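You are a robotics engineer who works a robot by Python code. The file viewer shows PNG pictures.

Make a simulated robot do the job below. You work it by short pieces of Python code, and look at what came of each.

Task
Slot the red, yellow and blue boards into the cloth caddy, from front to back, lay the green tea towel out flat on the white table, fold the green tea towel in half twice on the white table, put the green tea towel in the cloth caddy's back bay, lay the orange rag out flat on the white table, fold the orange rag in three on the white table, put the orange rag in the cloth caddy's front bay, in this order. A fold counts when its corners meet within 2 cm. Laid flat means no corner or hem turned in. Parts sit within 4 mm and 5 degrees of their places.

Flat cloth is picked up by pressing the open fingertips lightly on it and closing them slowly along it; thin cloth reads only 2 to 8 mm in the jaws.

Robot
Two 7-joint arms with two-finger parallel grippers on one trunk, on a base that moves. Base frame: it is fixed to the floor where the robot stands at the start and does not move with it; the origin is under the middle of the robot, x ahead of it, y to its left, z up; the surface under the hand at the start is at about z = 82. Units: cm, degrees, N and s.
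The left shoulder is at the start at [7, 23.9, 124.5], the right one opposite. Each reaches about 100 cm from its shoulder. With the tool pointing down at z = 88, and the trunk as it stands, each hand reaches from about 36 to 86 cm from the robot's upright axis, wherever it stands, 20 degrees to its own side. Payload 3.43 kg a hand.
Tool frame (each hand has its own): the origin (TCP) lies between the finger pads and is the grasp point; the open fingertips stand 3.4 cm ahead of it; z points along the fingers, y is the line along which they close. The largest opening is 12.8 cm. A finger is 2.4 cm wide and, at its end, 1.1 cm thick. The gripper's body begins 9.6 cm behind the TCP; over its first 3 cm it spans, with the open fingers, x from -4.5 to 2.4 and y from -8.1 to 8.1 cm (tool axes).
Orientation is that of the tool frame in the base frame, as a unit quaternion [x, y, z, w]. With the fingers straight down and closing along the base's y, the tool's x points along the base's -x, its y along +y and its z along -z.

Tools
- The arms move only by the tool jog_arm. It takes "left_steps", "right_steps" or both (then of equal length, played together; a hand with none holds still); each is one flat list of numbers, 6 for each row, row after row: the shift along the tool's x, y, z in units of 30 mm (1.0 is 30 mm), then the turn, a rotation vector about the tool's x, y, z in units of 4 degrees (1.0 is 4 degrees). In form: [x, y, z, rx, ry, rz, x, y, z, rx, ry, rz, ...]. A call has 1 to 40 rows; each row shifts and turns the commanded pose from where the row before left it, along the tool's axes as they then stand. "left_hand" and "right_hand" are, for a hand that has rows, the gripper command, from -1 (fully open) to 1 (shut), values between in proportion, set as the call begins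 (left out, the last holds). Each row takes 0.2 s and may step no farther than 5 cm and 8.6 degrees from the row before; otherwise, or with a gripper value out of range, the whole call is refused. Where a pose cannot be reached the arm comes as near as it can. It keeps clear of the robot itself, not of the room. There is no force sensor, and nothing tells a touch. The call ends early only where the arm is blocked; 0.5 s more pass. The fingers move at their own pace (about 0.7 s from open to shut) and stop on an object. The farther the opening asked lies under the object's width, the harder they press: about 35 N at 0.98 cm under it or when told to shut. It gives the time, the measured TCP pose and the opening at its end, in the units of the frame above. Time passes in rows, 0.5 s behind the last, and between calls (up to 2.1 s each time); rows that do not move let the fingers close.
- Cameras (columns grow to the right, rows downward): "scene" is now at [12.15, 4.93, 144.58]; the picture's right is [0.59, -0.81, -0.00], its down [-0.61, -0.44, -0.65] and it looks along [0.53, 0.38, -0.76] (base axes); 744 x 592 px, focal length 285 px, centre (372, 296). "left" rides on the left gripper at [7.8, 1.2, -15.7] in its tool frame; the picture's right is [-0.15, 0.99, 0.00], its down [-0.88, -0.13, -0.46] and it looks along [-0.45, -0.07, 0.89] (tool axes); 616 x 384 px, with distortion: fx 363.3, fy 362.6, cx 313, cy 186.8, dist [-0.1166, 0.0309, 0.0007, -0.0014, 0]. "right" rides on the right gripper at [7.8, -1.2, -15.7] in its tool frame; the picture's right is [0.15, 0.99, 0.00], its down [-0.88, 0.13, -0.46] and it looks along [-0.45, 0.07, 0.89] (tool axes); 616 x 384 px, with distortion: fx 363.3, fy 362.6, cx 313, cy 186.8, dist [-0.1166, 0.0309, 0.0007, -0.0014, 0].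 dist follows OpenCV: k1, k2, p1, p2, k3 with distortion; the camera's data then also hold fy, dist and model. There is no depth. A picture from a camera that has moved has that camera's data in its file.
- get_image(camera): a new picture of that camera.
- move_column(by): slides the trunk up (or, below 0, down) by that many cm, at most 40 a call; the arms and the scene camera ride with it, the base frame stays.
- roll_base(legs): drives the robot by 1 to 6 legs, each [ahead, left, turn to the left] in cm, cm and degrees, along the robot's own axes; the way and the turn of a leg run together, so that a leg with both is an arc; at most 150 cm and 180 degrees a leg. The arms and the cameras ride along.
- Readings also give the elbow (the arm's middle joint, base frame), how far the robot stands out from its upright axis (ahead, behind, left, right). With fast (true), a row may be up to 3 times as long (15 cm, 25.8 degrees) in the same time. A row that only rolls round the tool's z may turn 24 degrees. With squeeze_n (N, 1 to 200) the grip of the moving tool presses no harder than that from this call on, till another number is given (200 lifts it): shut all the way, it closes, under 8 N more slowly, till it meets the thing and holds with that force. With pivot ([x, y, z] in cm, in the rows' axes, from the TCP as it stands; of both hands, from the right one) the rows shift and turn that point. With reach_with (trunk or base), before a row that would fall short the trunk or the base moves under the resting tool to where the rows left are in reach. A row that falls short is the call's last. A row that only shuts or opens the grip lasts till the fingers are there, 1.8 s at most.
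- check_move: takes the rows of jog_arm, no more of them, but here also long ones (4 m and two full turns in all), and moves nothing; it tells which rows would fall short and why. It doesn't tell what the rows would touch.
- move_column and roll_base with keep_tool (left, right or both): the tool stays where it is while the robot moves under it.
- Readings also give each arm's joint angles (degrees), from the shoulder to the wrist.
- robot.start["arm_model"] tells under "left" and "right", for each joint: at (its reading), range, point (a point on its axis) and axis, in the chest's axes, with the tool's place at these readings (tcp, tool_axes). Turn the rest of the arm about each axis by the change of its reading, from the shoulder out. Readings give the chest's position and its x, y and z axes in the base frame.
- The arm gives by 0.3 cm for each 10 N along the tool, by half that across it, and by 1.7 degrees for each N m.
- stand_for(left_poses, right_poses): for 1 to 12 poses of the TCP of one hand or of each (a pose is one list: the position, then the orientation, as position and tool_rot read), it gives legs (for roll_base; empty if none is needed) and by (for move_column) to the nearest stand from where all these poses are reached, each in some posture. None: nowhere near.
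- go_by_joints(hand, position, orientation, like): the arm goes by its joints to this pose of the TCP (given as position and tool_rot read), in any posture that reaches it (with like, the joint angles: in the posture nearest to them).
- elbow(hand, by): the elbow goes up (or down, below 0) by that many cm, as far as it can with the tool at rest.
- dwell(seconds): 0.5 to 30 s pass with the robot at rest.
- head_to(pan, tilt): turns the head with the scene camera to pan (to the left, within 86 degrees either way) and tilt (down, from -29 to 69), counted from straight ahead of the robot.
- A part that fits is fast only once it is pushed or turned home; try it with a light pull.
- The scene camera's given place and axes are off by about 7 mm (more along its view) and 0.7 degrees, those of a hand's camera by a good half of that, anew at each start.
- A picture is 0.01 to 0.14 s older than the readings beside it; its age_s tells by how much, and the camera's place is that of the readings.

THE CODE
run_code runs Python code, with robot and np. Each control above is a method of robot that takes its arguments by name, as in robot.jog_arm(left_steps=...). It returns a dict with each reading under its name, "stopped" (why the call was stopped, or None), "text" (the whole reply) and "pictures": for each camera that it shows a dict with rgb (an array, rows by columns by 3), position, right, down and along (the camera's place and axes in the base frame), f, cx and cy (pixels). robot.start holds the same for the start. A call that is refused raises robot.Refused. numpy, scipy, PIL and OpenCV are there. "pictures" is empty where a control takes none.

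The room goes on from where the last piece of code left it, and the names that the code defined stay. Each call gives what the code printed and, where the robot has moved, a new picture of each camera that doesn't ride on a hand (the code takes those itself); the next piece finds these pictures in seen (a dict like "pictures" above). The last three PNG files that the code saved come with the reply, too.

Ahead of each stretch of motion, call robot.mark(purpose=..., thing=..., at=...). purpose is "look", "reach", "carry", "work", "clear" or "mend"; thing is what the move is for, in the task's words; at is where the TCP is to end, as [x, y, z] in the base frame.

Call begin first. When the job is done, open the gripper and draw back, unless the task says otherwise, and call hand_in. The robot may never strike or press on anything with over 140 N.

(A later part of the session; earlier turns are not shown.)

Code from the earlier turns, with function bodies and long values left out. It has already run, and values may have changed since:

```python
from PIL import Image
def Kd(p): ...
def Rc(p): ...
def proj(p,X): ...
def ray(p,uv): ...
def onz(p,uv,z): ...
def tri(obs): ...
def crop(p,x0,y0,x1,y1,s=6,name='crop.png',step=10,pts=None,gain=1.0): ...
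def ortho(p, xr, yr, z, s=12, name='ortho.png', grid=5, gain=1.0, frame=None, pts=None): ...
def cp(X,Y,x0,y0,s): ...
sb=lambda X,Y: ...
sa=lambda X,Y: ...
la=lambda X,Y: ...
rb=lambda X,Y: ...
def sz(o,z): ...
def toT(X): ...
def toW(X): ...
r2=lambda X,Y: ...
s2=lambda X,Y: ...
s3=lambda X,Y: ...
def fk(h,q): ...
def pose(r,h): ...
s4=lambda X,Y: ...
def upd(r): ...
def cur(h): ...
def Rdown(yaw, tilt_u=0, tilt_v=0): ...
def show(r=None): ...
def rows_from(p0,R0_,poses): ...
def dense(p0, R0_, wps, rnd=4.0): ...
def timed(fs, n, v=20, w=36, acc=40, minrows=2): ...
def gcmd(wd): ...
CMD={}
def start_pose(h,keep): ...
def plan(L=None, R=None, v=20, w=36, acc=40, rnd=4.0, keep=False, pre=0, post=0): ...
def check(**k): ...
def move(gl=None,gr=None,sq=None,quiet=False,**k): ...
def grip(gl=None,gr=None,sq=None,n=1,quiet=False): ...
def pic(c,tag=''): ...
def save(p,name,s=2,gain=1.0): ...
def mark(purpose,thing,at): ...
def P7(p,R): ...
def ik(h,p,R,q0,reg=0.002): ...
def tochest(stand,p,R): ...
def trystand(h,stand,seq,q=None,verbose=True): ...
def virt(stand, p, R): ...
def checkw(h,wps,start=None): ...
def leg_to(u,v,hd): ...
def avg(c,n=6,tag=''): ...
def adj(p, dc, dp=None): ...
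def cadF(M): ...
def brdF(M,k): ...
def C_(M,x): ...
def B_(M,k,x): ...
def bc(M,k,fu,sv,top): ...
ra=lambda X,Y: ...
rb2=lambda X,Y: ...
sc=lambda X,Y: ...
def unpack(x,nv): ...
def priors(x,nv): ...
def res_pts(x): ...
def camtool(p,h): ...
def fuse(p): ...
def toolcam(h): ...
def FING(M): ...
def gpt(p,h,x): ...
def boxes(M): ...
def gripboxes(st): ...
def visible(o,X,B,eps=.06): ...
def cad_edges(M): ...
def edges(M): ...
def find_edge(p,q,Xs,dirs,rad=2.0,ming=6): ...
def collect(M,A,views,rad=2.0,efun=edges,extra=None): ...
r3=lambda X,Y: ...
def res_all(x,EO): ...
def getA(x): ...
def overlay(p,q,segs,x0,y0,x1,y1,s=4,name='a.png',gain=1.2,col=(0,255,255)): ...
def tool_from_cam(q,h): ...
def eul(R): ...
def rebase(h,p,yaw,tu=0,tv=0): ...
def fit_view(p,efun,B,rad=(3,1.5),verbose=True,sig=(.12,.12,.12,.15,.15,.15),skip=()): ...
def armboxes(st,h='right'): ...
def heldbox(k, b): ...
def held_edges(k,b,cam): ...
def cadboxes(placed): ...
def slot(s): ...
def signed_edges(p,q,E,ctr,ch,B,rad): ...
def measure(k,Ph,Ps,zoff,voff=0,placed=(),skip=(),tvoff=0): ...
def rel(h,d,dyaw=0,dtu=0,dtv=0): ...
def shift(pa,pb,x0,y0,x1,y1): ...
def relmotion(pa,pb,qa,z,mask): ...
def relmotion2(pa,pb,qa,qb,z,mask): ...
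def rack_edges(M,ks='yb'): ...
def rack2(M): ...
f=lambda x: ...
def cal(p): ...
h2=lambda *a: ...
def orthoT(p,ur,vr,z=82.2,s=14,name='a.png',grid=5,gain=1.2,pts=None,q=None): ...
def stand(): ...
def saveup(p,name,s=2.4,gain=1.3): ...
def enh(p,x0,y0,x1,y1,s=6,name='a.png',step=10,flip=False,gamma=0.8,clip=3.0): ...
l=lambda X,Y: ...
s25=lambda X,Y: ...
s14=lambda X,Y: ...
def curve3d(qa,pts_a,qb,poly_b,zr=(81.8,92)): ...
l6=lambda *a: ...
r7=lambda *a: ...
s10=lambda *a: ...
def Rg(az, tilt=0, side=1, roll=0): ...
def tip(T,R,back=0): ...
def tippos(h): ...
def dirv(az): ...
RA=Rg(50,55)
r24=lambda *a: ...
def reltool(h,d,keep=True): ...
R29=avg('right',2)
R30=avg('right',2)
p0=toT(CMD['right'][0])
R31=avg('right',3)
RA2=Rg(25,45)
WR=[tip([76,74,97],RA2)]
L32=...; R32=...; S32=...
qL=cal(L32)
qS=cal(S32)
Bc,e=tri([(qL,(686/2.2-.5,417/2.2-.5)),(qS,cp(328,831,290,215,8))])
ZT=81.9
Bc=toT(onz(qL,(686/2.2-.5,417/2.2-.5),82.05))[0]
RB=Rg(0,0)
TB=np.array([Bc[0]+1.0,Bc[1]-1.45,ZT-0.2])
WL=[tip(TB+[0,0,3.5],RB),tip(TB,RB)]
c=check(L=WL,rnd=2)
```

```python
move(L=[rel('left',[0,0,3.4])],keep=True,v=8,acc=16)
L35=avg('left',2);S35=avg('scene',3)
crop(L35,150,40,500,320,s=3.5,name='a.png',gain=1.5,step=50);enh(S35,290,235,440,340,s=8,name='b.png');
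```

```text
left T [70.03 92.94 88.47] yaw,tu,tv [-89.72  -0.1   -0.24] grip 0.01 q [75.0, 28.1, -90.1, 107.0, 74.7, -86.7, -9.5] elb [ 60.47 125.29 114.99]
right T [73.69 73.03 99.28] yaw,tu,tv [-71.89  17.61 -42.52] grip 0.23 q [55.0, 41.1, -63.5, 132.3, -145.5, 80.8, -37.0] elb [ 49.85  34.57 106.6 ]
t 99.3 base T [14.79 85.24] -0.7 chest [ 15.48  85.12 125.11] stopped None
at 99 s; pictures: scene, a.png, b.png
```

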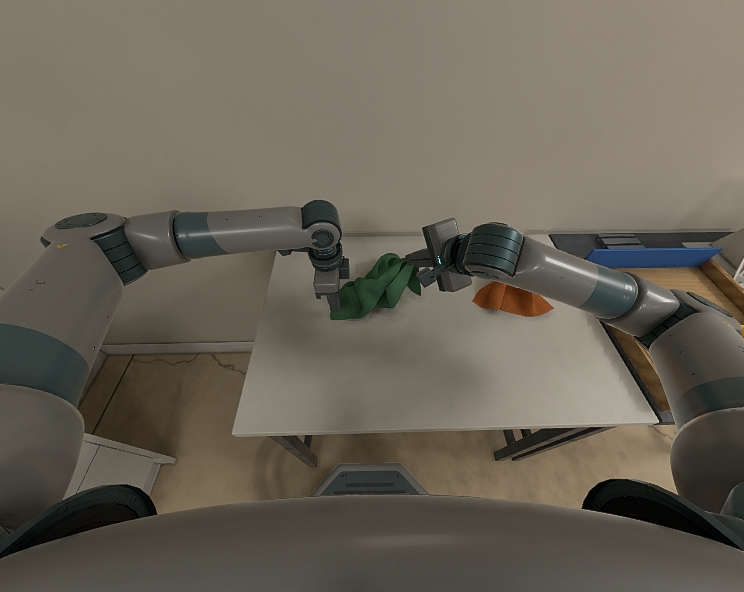

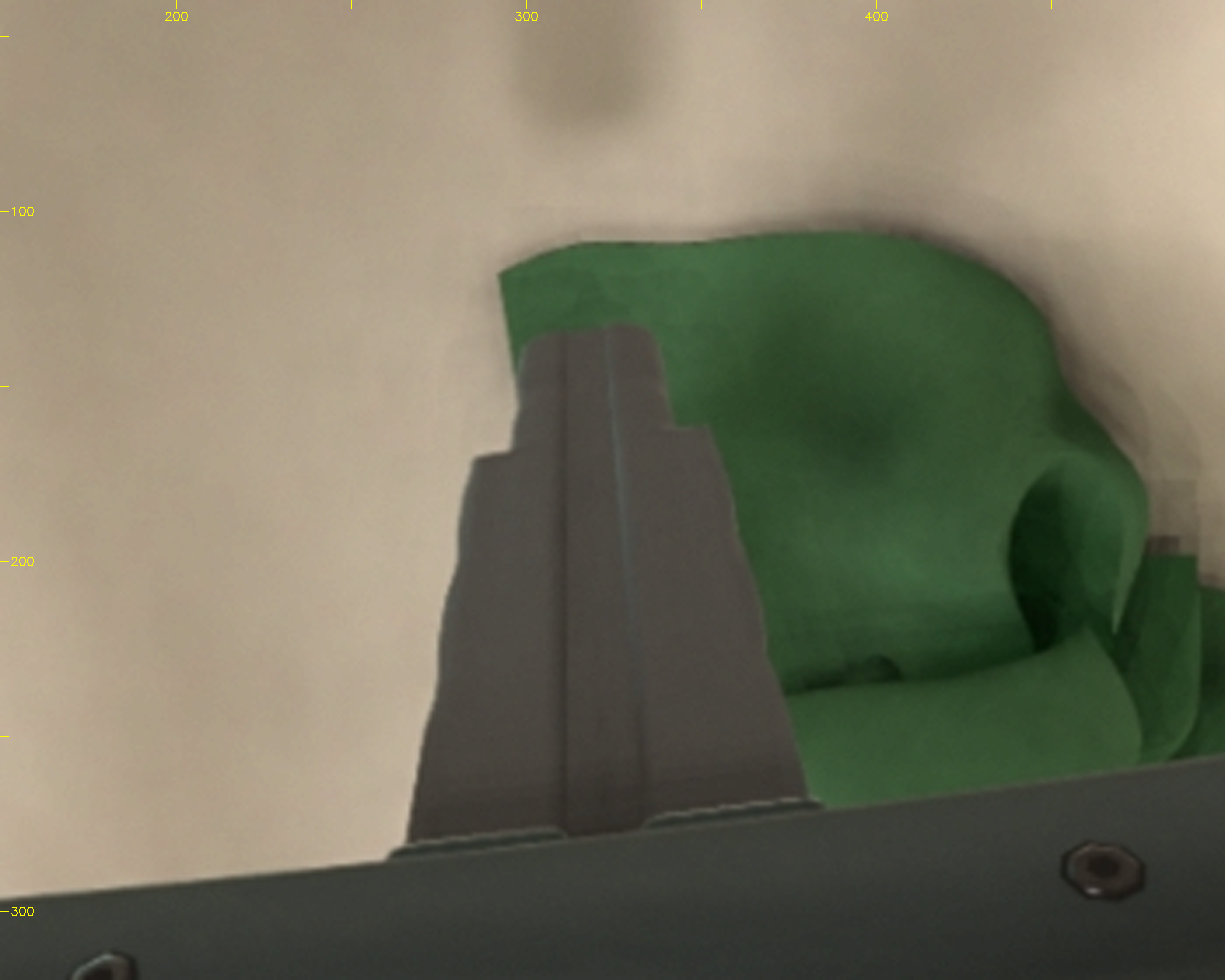

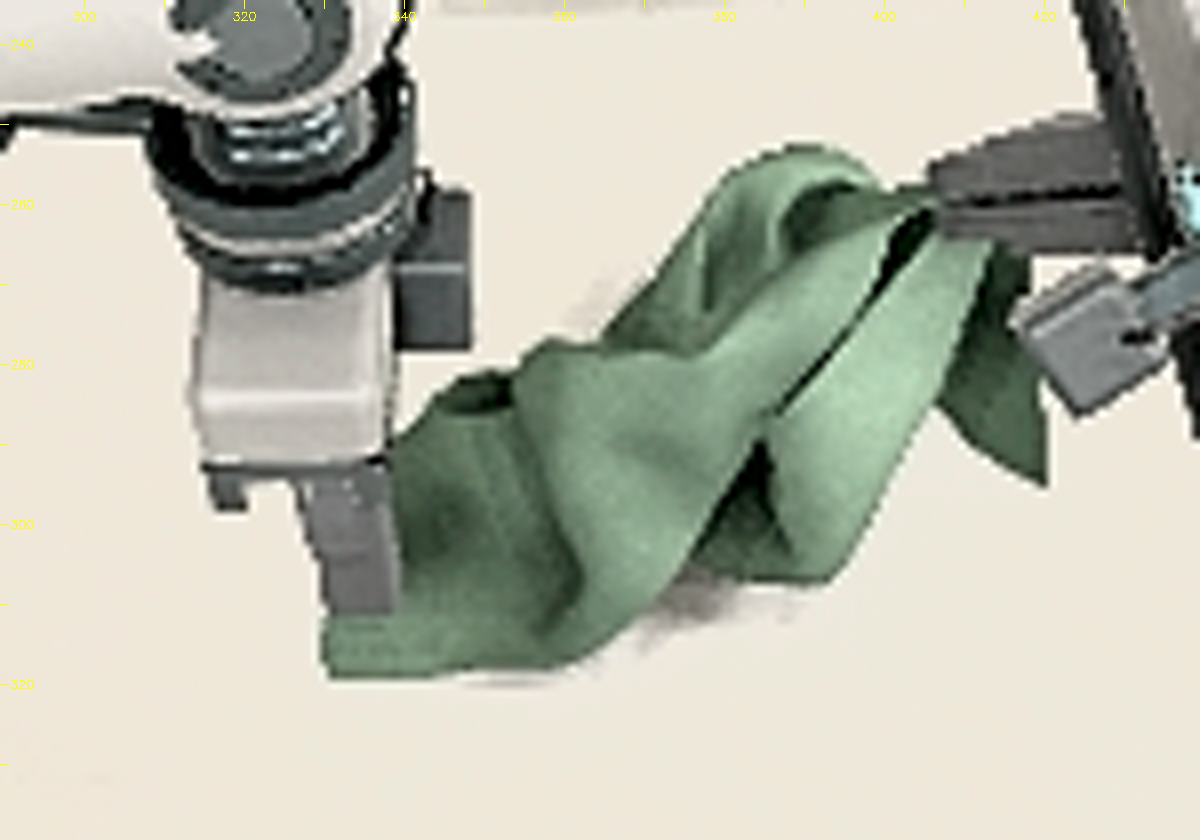

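```python
qL=cal(L35); c3=lambda *a:[cp(X,Y,150,40,3.5) for X,Y in a]
pts=toT(onz(qL,c3((498,272),(518,365),(590,241),(700,240),(830,231)),82.15)); print(pts)
Bc=pts[0]; TB=np.array([Bc[0]+3.3,Bc[1]-1.6,82.0])
mark('mend','green tea towel',tip(TB,RB)[0])
move(L=[tip(TB+[0,0,2.5],RB),tip(TB,RB)],rnd=1.5,v=6,acc=12,gl=5.4,sq=200); print('tip',tippos('left'),'asked',TB)
L36=avg('left',2)
grip(gl=0,sq=6)
L37=avg('left',2)
Image.fromarray(np.hstack([crop(p,190,40,440,300,s=2.8,name='a.png',gain=1.5,step=50) for p in (L36,L37)])).save('a.png')
```

```text
[[68.56 94.31 82.15]
 [68.62 92.53 82.15]
 [70.25 94.63 82.15]
 [72.16 94.38 82.15]
 [74.46 94.23 82.15]]
left T [71.86 92.43 85.64] yaw,tu,tv [-90.21   0.     0.  ] grip 5.38 q [73.0, 26.5, -90.9, 101.4, 73.2, -84.6, -13.5] elb [ 60.6  124.35 113.2 ]
right T [73.65 73.05 99.31] yaw,tu,tv [-71.89  17.61 -42.52] grip 0.23 q [55.0, 41.1, -63.5, 132.4, -145.5, 80.8, -37.0] elb [ 49.67  34.69 106.54]
t 100.7 base T [14.79 85.24] -0.7 chest [ 15.45  85.11 125.12] stopped None
tip [71.86 92.43 82.29] asked [71.86 92.71 82.  ]
left T [71.92 92.45 85.5 ] yaw,tu,tv [-90.46  -0.22   0.26] grip 0.27 q [72.9, 26.5, -90.7, 101.0, 73.4, -84.7, -14.0] elb [ 60.52 124.27 113.34]
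right T [73.66 73.01 99.29] yaw,tu,tv [-71.89  17.61 -42.52] grip 0.23 q [55.0, 41.1, -63.5, 132.3, -145.5, 80.8, -37.0] elb [ 49.9   34.64 106.64]
t 105.0 base T [14.79 85.23] -0.7 chest [ 15.42  85.1  125.11] stopped None
at 105 s; pictures: scene, a.png
```

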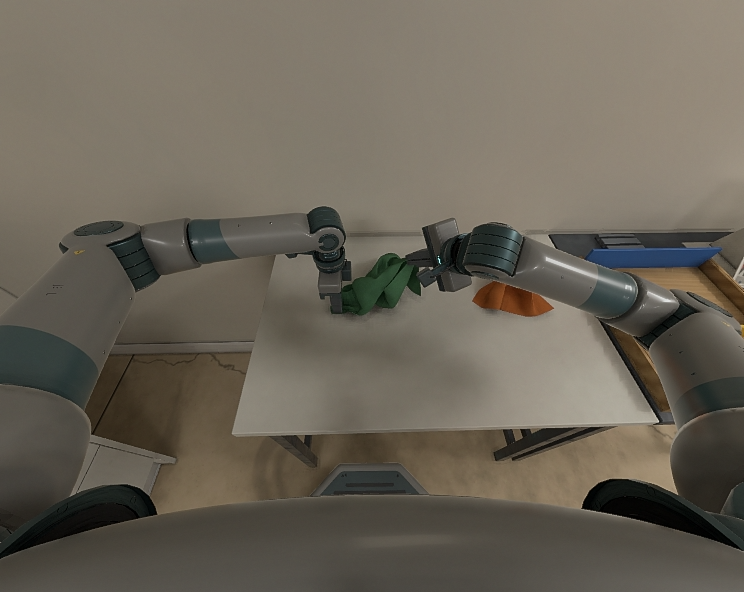

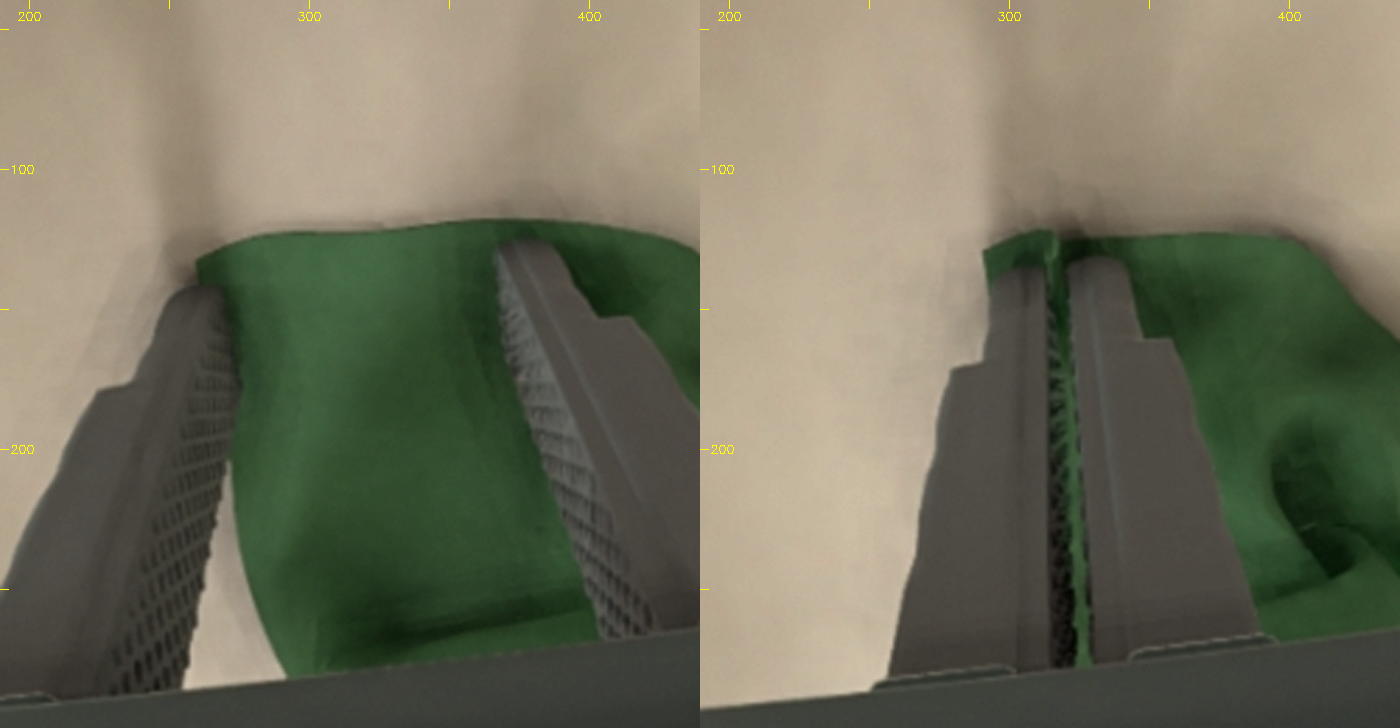

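```python
grip(gl=0,sq=200,quiet=True)
WL=[tip([72,94,88],RB),tip([74,99,98],Rg(0,20))]; WR=[tip([75.5,74,97.3],Rg(20,43)),tip([74,74.5,98],Rg(0,35))]
mark('work','green tea towel',WL[-1][0])
c=check(L=WL,R=WR)
if 'short' not in c['text']:
    move(L=WL,R=WR,v=12,acc=20)
    L38=avg('left',2);R38=avg('right',2);S38=avg('scene',3)
    save(L38,'a.png',1.8,1.4);enh(S38,270,215,440,340,s=8,name='b.png');save(R38,'c.png',1.8,1.3)
```

```text
8 rows: every row is in reach
left T [ 72.75  99.11 100.95] yaw,tu,tv [-89.94   0.27 -20.13] grip 0.27 q [84.9, 38.4, -86.7, 123.1, 66.4, -90.8, -4.9] elb [ 58.19 132.39 122.02]
right T [ 71.95  74.56 100.72] yaw,tu,tv [-89.8  -0.1 -35. ] grip 0.23 q [66.8, 29.2, -71.7, 129.8, -138.7, 106.9, -7.0] elb [ 57.34  42.46 110.93]
t 108.0 base T [14.79 85.24] -0.7 chest [ 15.43  85.18 125.05] stopped None
at 109 s; pictures: scene, a.png, b.png, c.png
```

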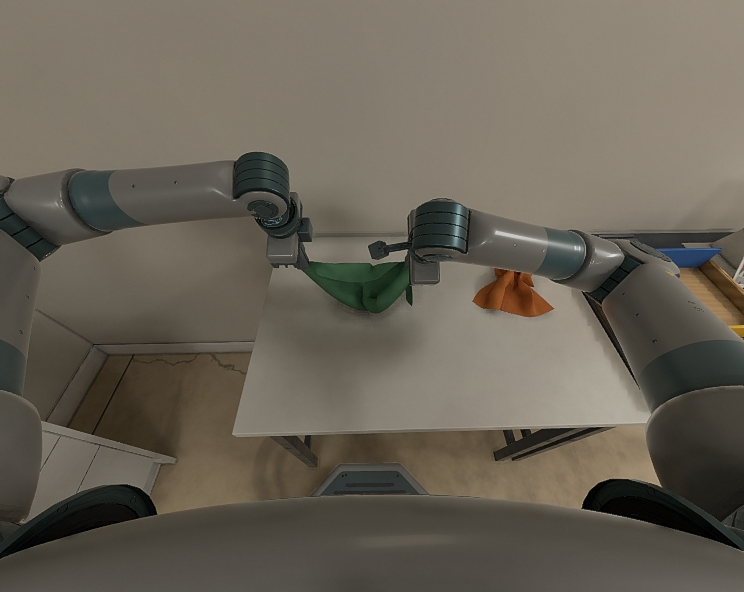

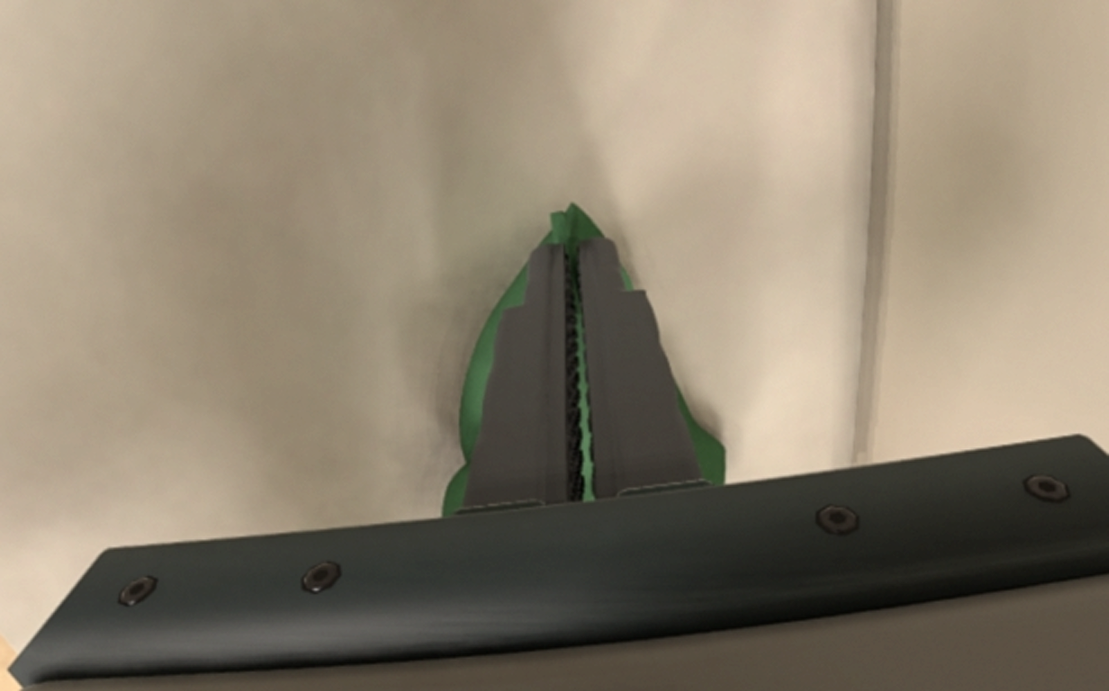

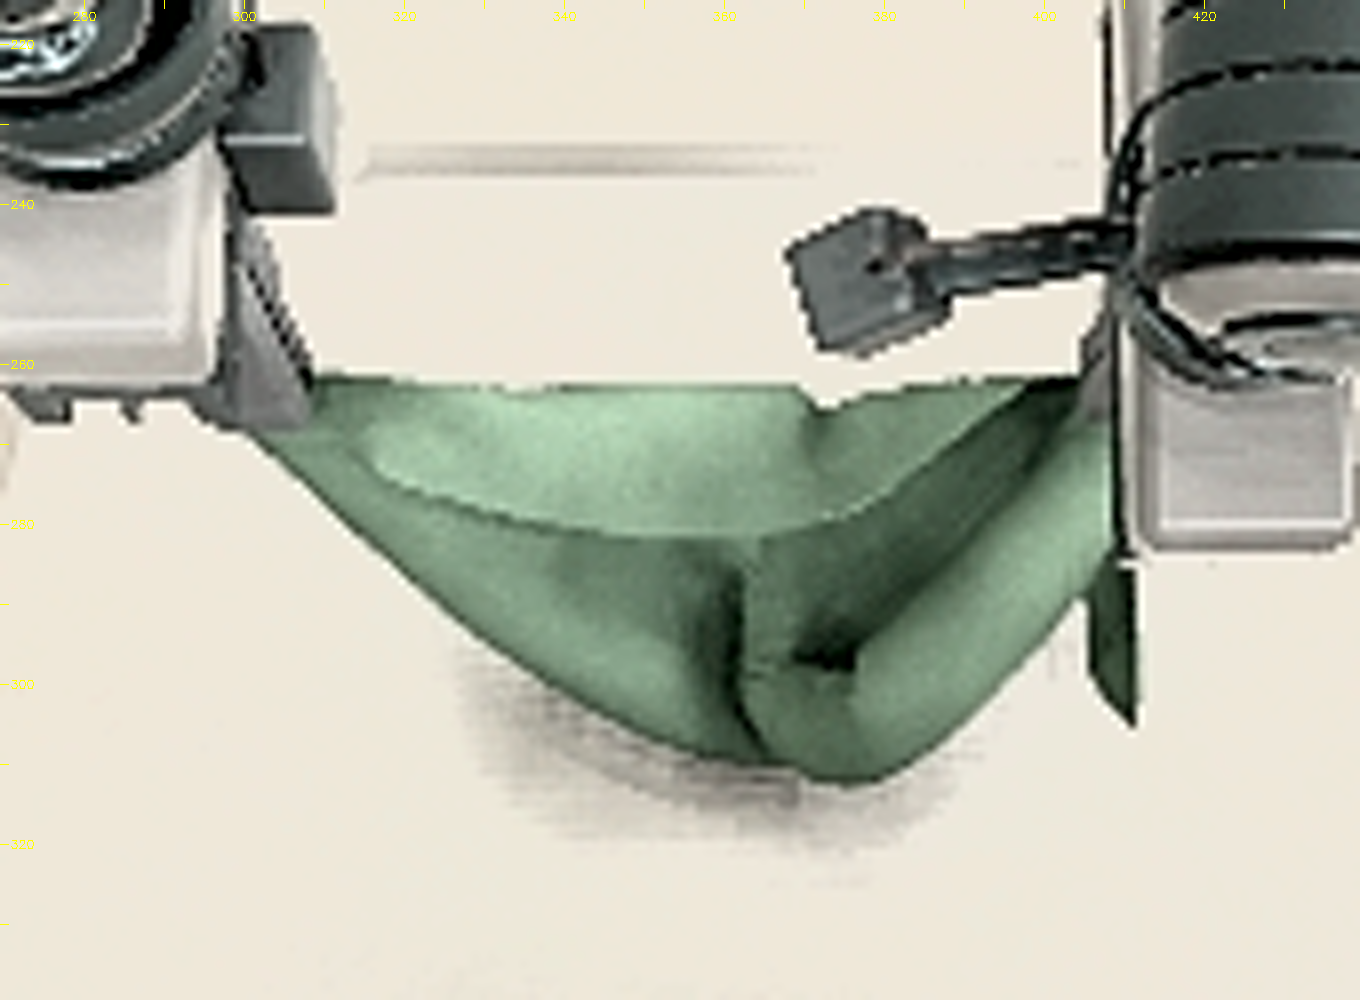

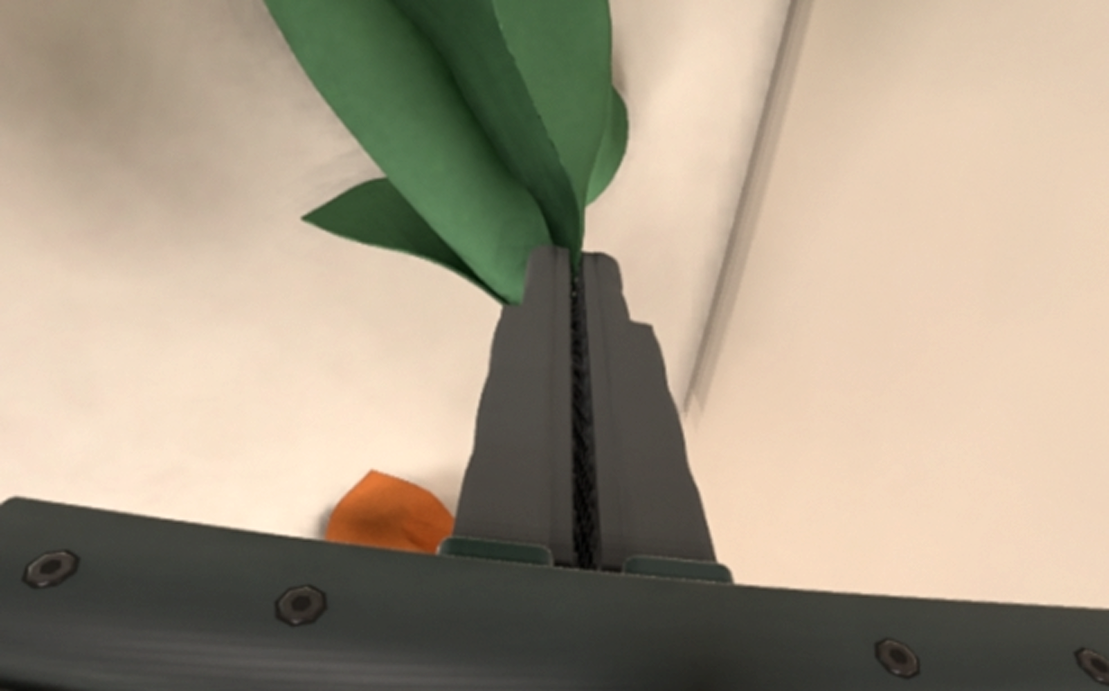

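```python
qR=cal(R38);qS=cal(S38);qL=cal(L38)
X,e=tri([(qR,(301/1.8-.5,218/1.8-.5)),(qS,cp(1135,725,270,215,8))]);print('C now',toT(X),e)
X,e=tri([(cal(R32),(253/1.6-.5,225/1.6-.5)),(cal(S32),cp(1040,648,290,215,8))]);print('C before',toT(X),e)
print('tips',tippos('left'),tippos('right'))
R38b=avg('right',4); enh(R38b,140,0,400,220,s=5,name='a.png'); enh(R31,200,0,400,240,s=5,name='b.png'); enh(R30,250,60,430,260,s=6,name='c.png');
```

```text
C now [69.04 73.37 87.32] [0.07, 0.07]
C before [74.09 70.16 84.56] [0.04, 0.04]
tips [73.9  99.13 97.8 ] [73.87 74.56 97.98]
at 109 s; pictures: a.png, b.png, c.png
```

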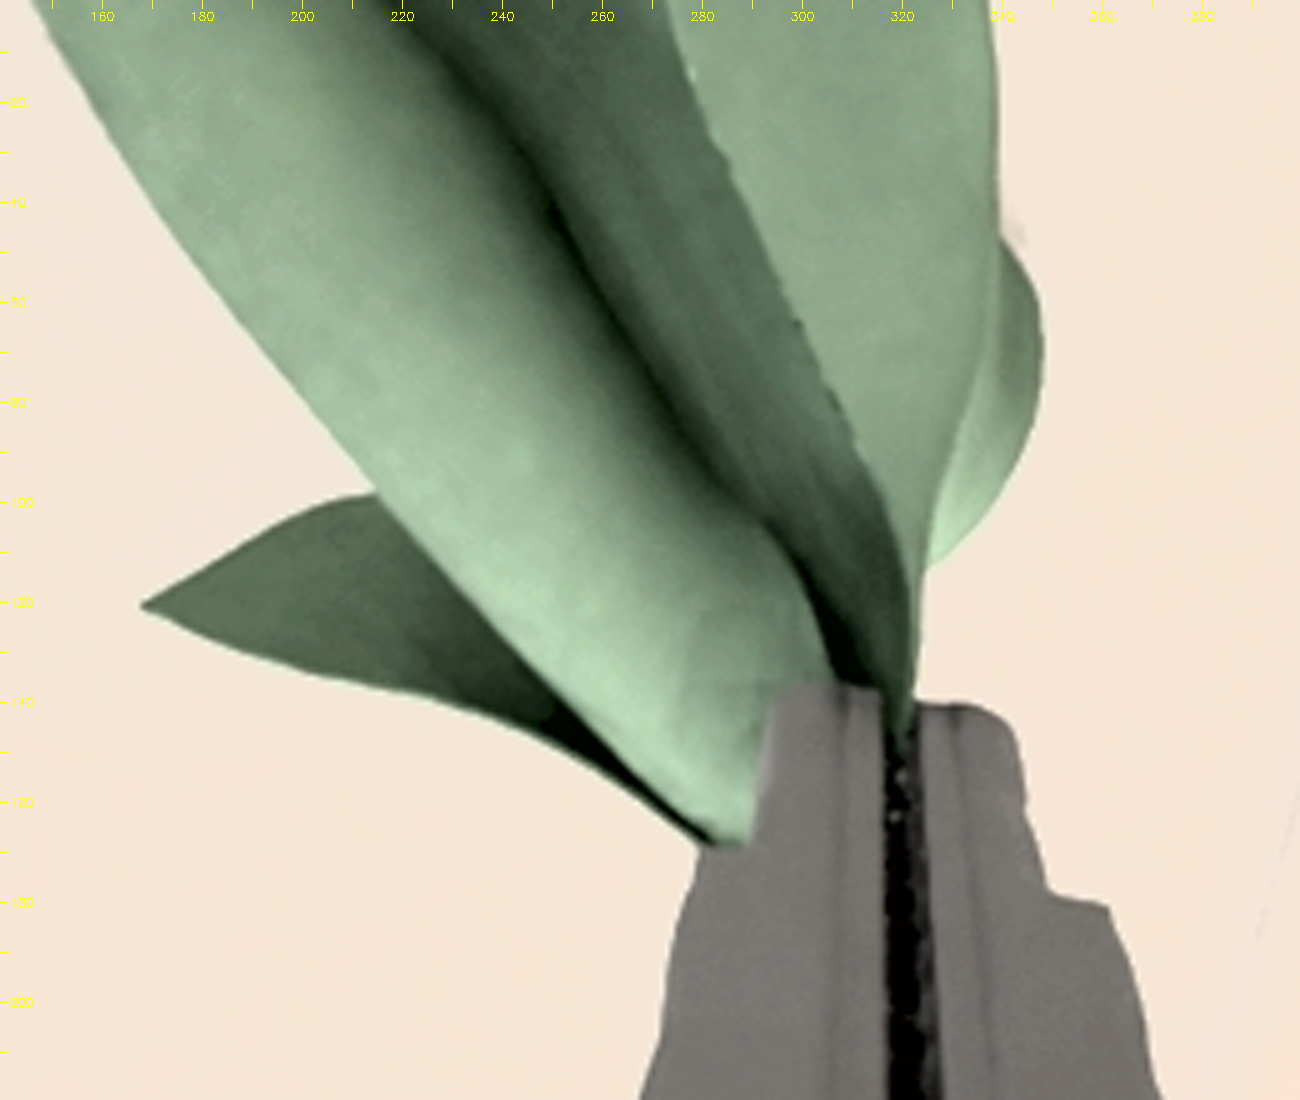

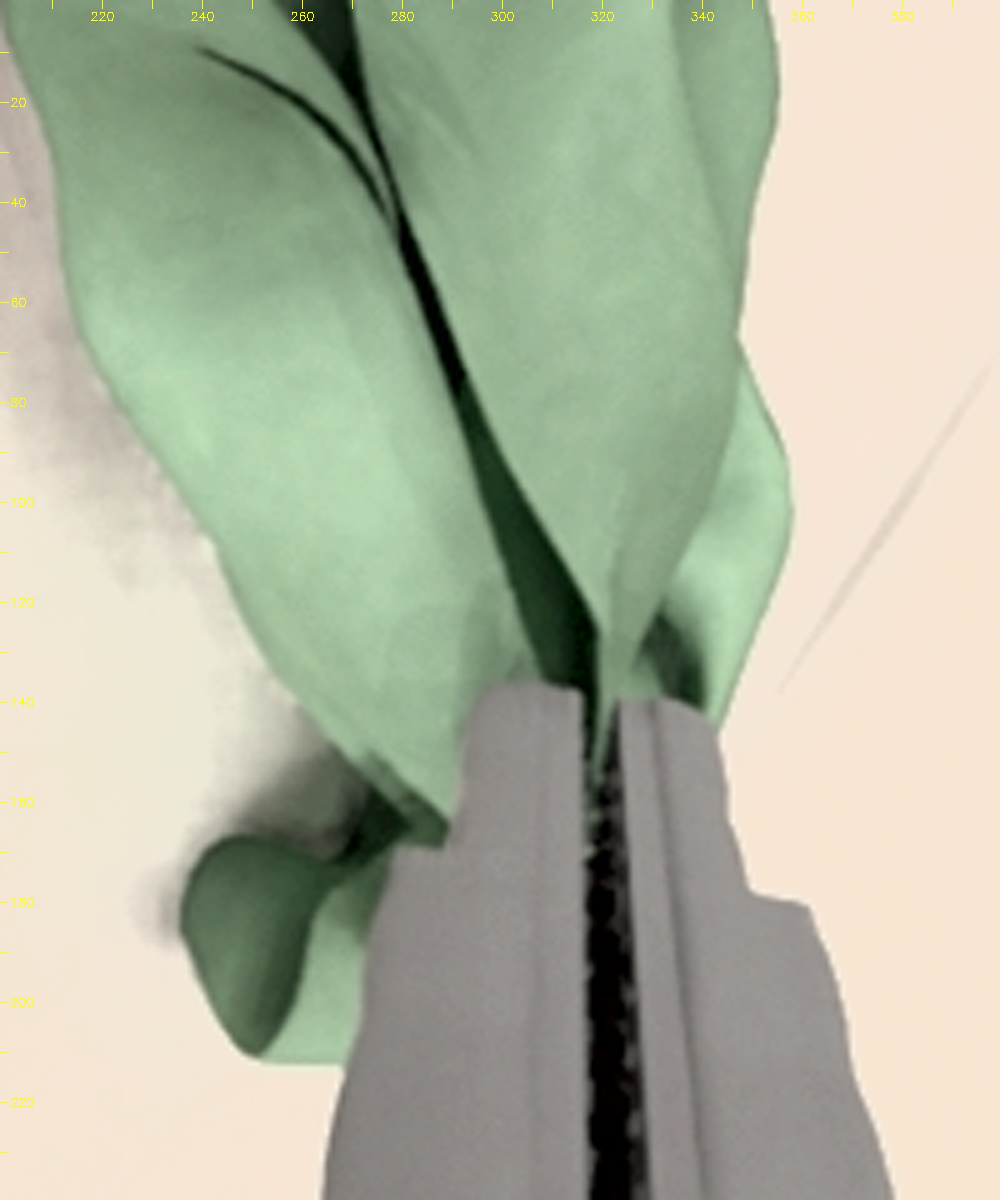

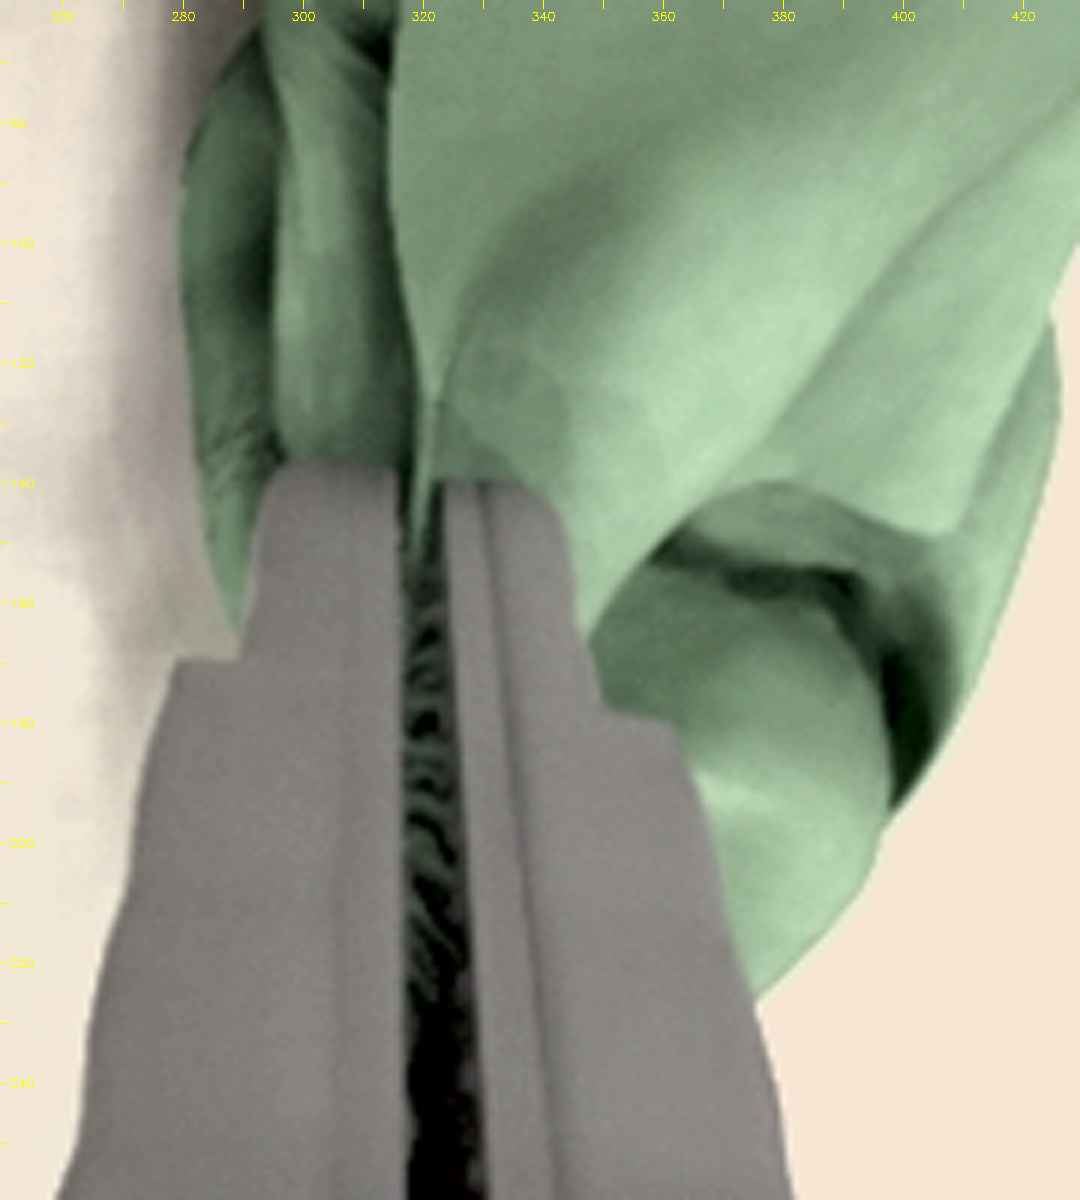

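```python
RA3=Rg(15,55)
WL=[tip([68,99,92],Rg(0,20)),tip([63.5,98.5,88],Rg(0,20))]; WR=[tip([68,74.5,90],Rg(10,48)),tip([63.5,74.5,84.2],RA3)]
mark('mend','green tea towel',WR[-1][0])
c=check(L=WL,R=WR)
if 'short' not in c['text']:
    move(L=WL,R=WR,v=10,acc=16)
    R39=avg('right',2);S39=avg('scene',3)
    enh(S39,270,235,440,370,s=7,name='b.png');enh(R39,130,0,450,260,s=4,name='a.png')
```

```text
8 rows: right hand would fall short: row 5, 6, 7 (row 5: joint 5 at its end (1 is at the shoulder); short by 3.2 cm and 4.0 degrees; another posture of the arm reaches the last pose; with reach_with the robot looks for a place from which the rows are in reach)
at 109 s; pictures: scene
```

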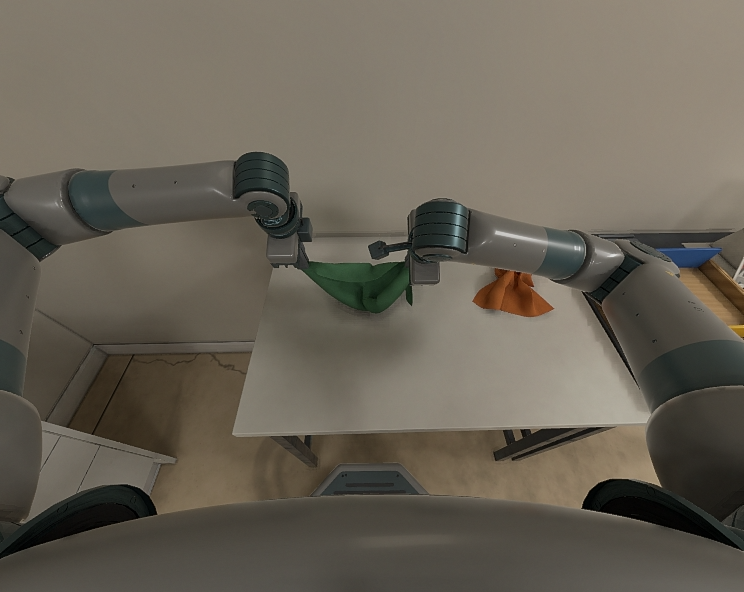

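```python
for az,tl,uu,vv in[(30,50,66,76),(35,55,66,76),(40,55,66,78),(25,45,66,75),(20,40,65,75),(35,50,64,78)]:
    W=[tip([70,75,91],Rg(az*.6,(35+tl)/2)),tip([uu,vv,84.2],Rg(az,tl))]
    print(az,tl,uu,vv,end=' ');check(R=W)
```

```text
30 50 66 76 8 rows: right hand would fall short: row 6, 7 (row 6: joint 5 at its end (1 is at the shoulder); short by 2.2 cm and 4.0 degrees; another posture of the arm reaches the last pose; with reach_with the robot looks for a place from which the rows are in reach)
35 55 66 76 9 rows: right hand would fall short: row 6 (row 6: joint 5 at its end (1 is at the shoulder); short by 0.6 cm and 1.0 degrees; another posture of the arm reaches the last pose; with reach_with the robot looks for a place from which the rows are in reach)
40 55 66 78 9 rows: every row is in reach
25 45 66 75 7 rows: right hand would fall short: row 6, 7 (row 6: joint 5 at its end (1 is at the shoulder); short by 2.2 cm and 3.0 degrees; another posture of the arm reaches the last pose; with reach_with the robot looks for a place from which the rows are in reach)
20 40 65 75 7 rows: right hand would fall short: row 7 (row 7: joint 5 at its end (1 is at the shoulder); short by 0.4 cm and 0.0 degrees; another posture of the arm reaches the last pose; with reach_with the robot looks for a place from which the rows are in reach)
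35 50 64 78 8 rows: every row is in reach
at 109 s; pictures: scene
```

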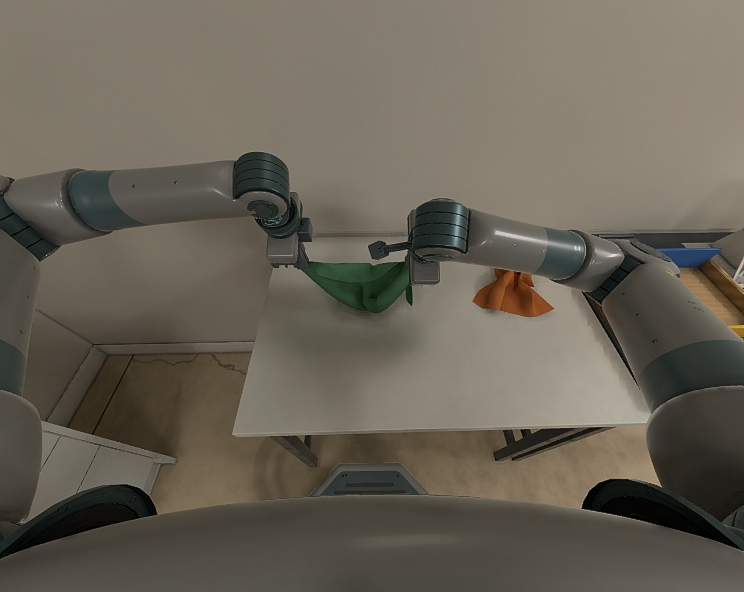

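```python
RA3=Rg(38,52)
WL=[tip([65,99,93],Rg(12,12)),tip([56,98.5,88],Rg(25,8))]; WR=[tip([70,75.5,91],Rg(24,45)),tip([65.5,78,84.2],RA3)]
mark('mend','green tea towel',WR[-1][0])
c=check(L=WL,R=WR)
if 'short' not in c['text']:
    move(L=WL,R=WR,v=10,acc=16)
    R39=avg('right',2);S39=avg('scene',3)
    enh(S39,270,235,440,390,s=7,name='b.png');enh(R39,130,0,450,260,s=4,name='a.png')
```

```text
9 rows: every row is in reach
left T [55.63 98.23 91.32] yaw,tu,tv [-65.34   3.16  -7.2 ] grip 0.27 q [71.7, 35.1, -90.7, 139.5, 65.3, -99.0, 39.1] elb [ 57.89 129.86 113.45]
right T [63.56 76.44 86.34] yaw,tu,tv [-64.66  29.   -44.94] grip 0.19 q [16.4, 38.0, -49.5, 134.6, -164.0, 63.4, -61.2] elb [33.01 36.22 92.06]
t 112.0 base T [14.79 85.24] -0.7 chest [ 15.32  85.11 125.06] stopped None
at 112 s; pictures: scene, b.png, a.png
```

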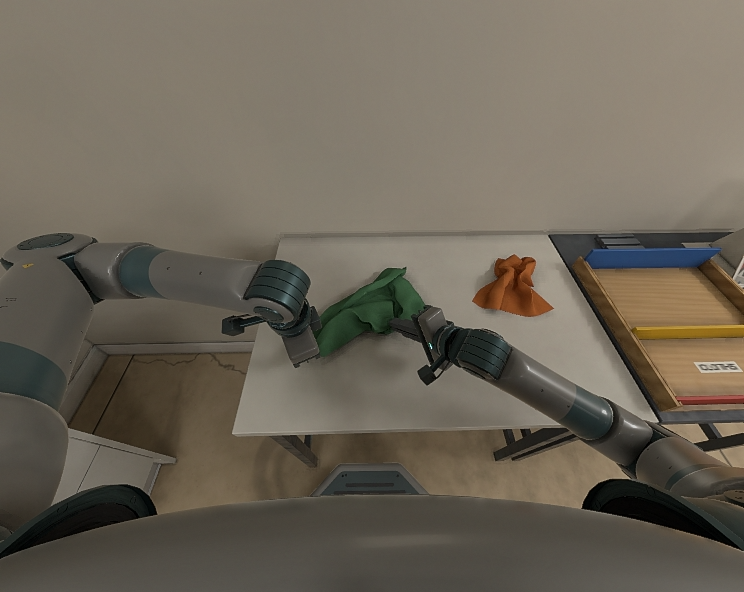

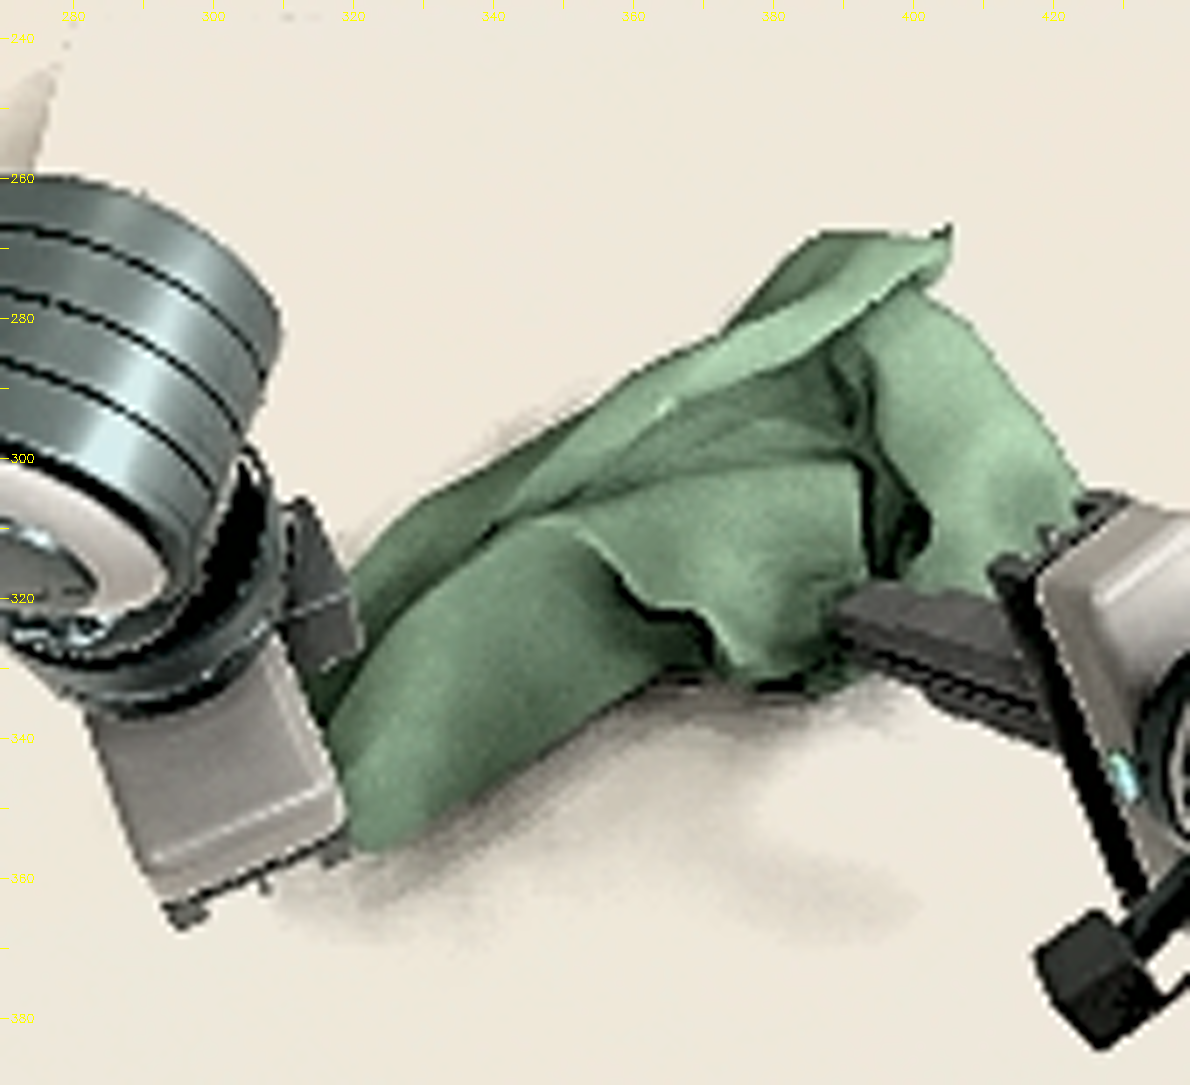

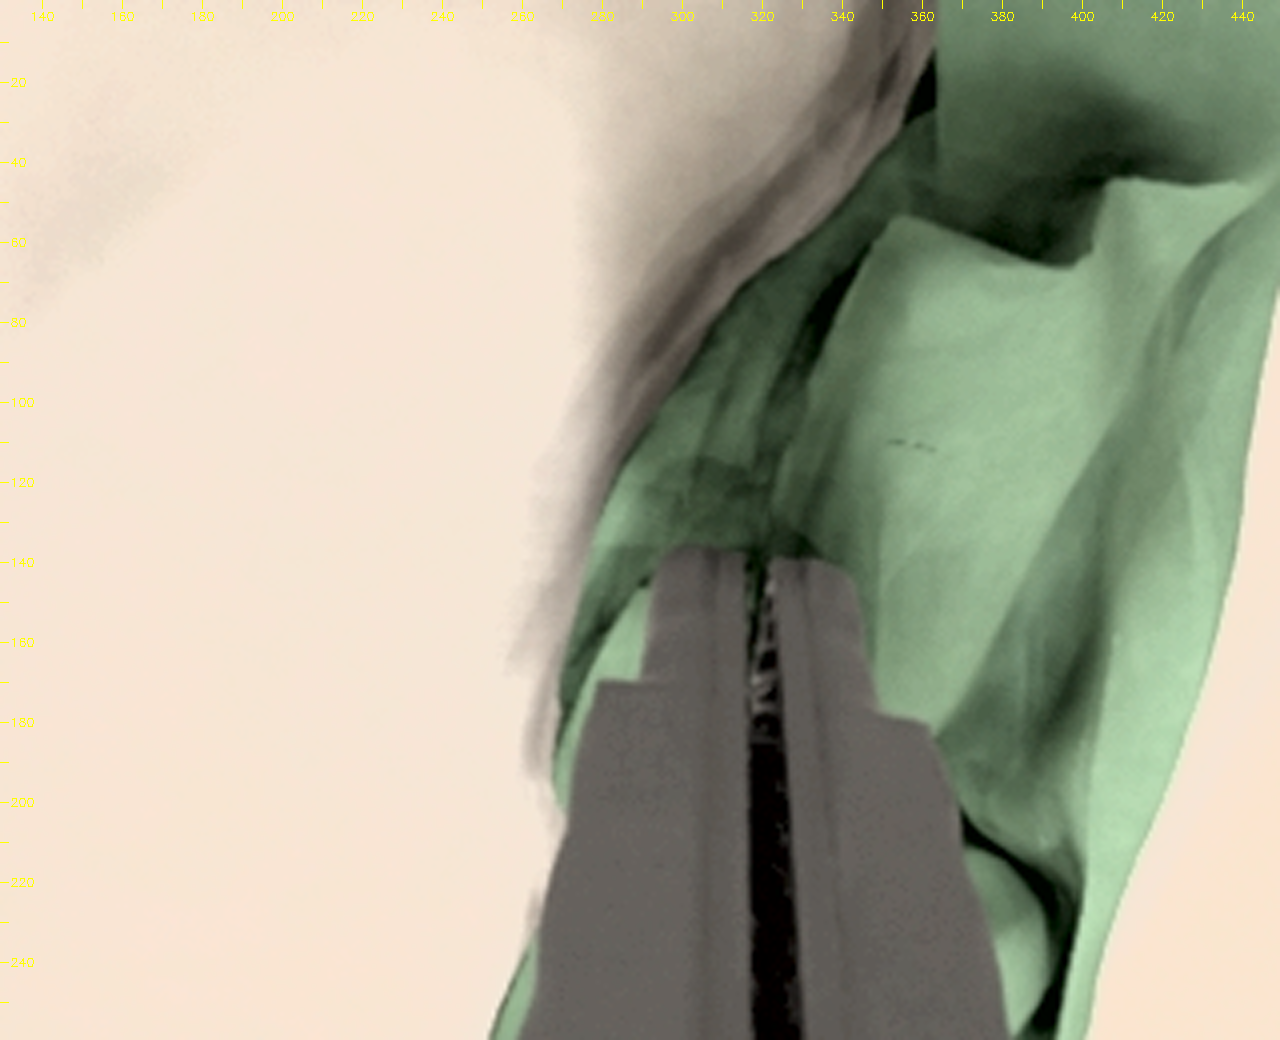

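```python
R40=avg('right',3);S40=avg('scene',4);L40=avg('left',3)
save(R40,'a.png',2.2,1.3);save(L40,'c.png',2,1.4)
enh(S40,300,255,440,370,s=10,name='b.png');
```

```text
at 112 s; pictures: a.png, c.png, b.png
```

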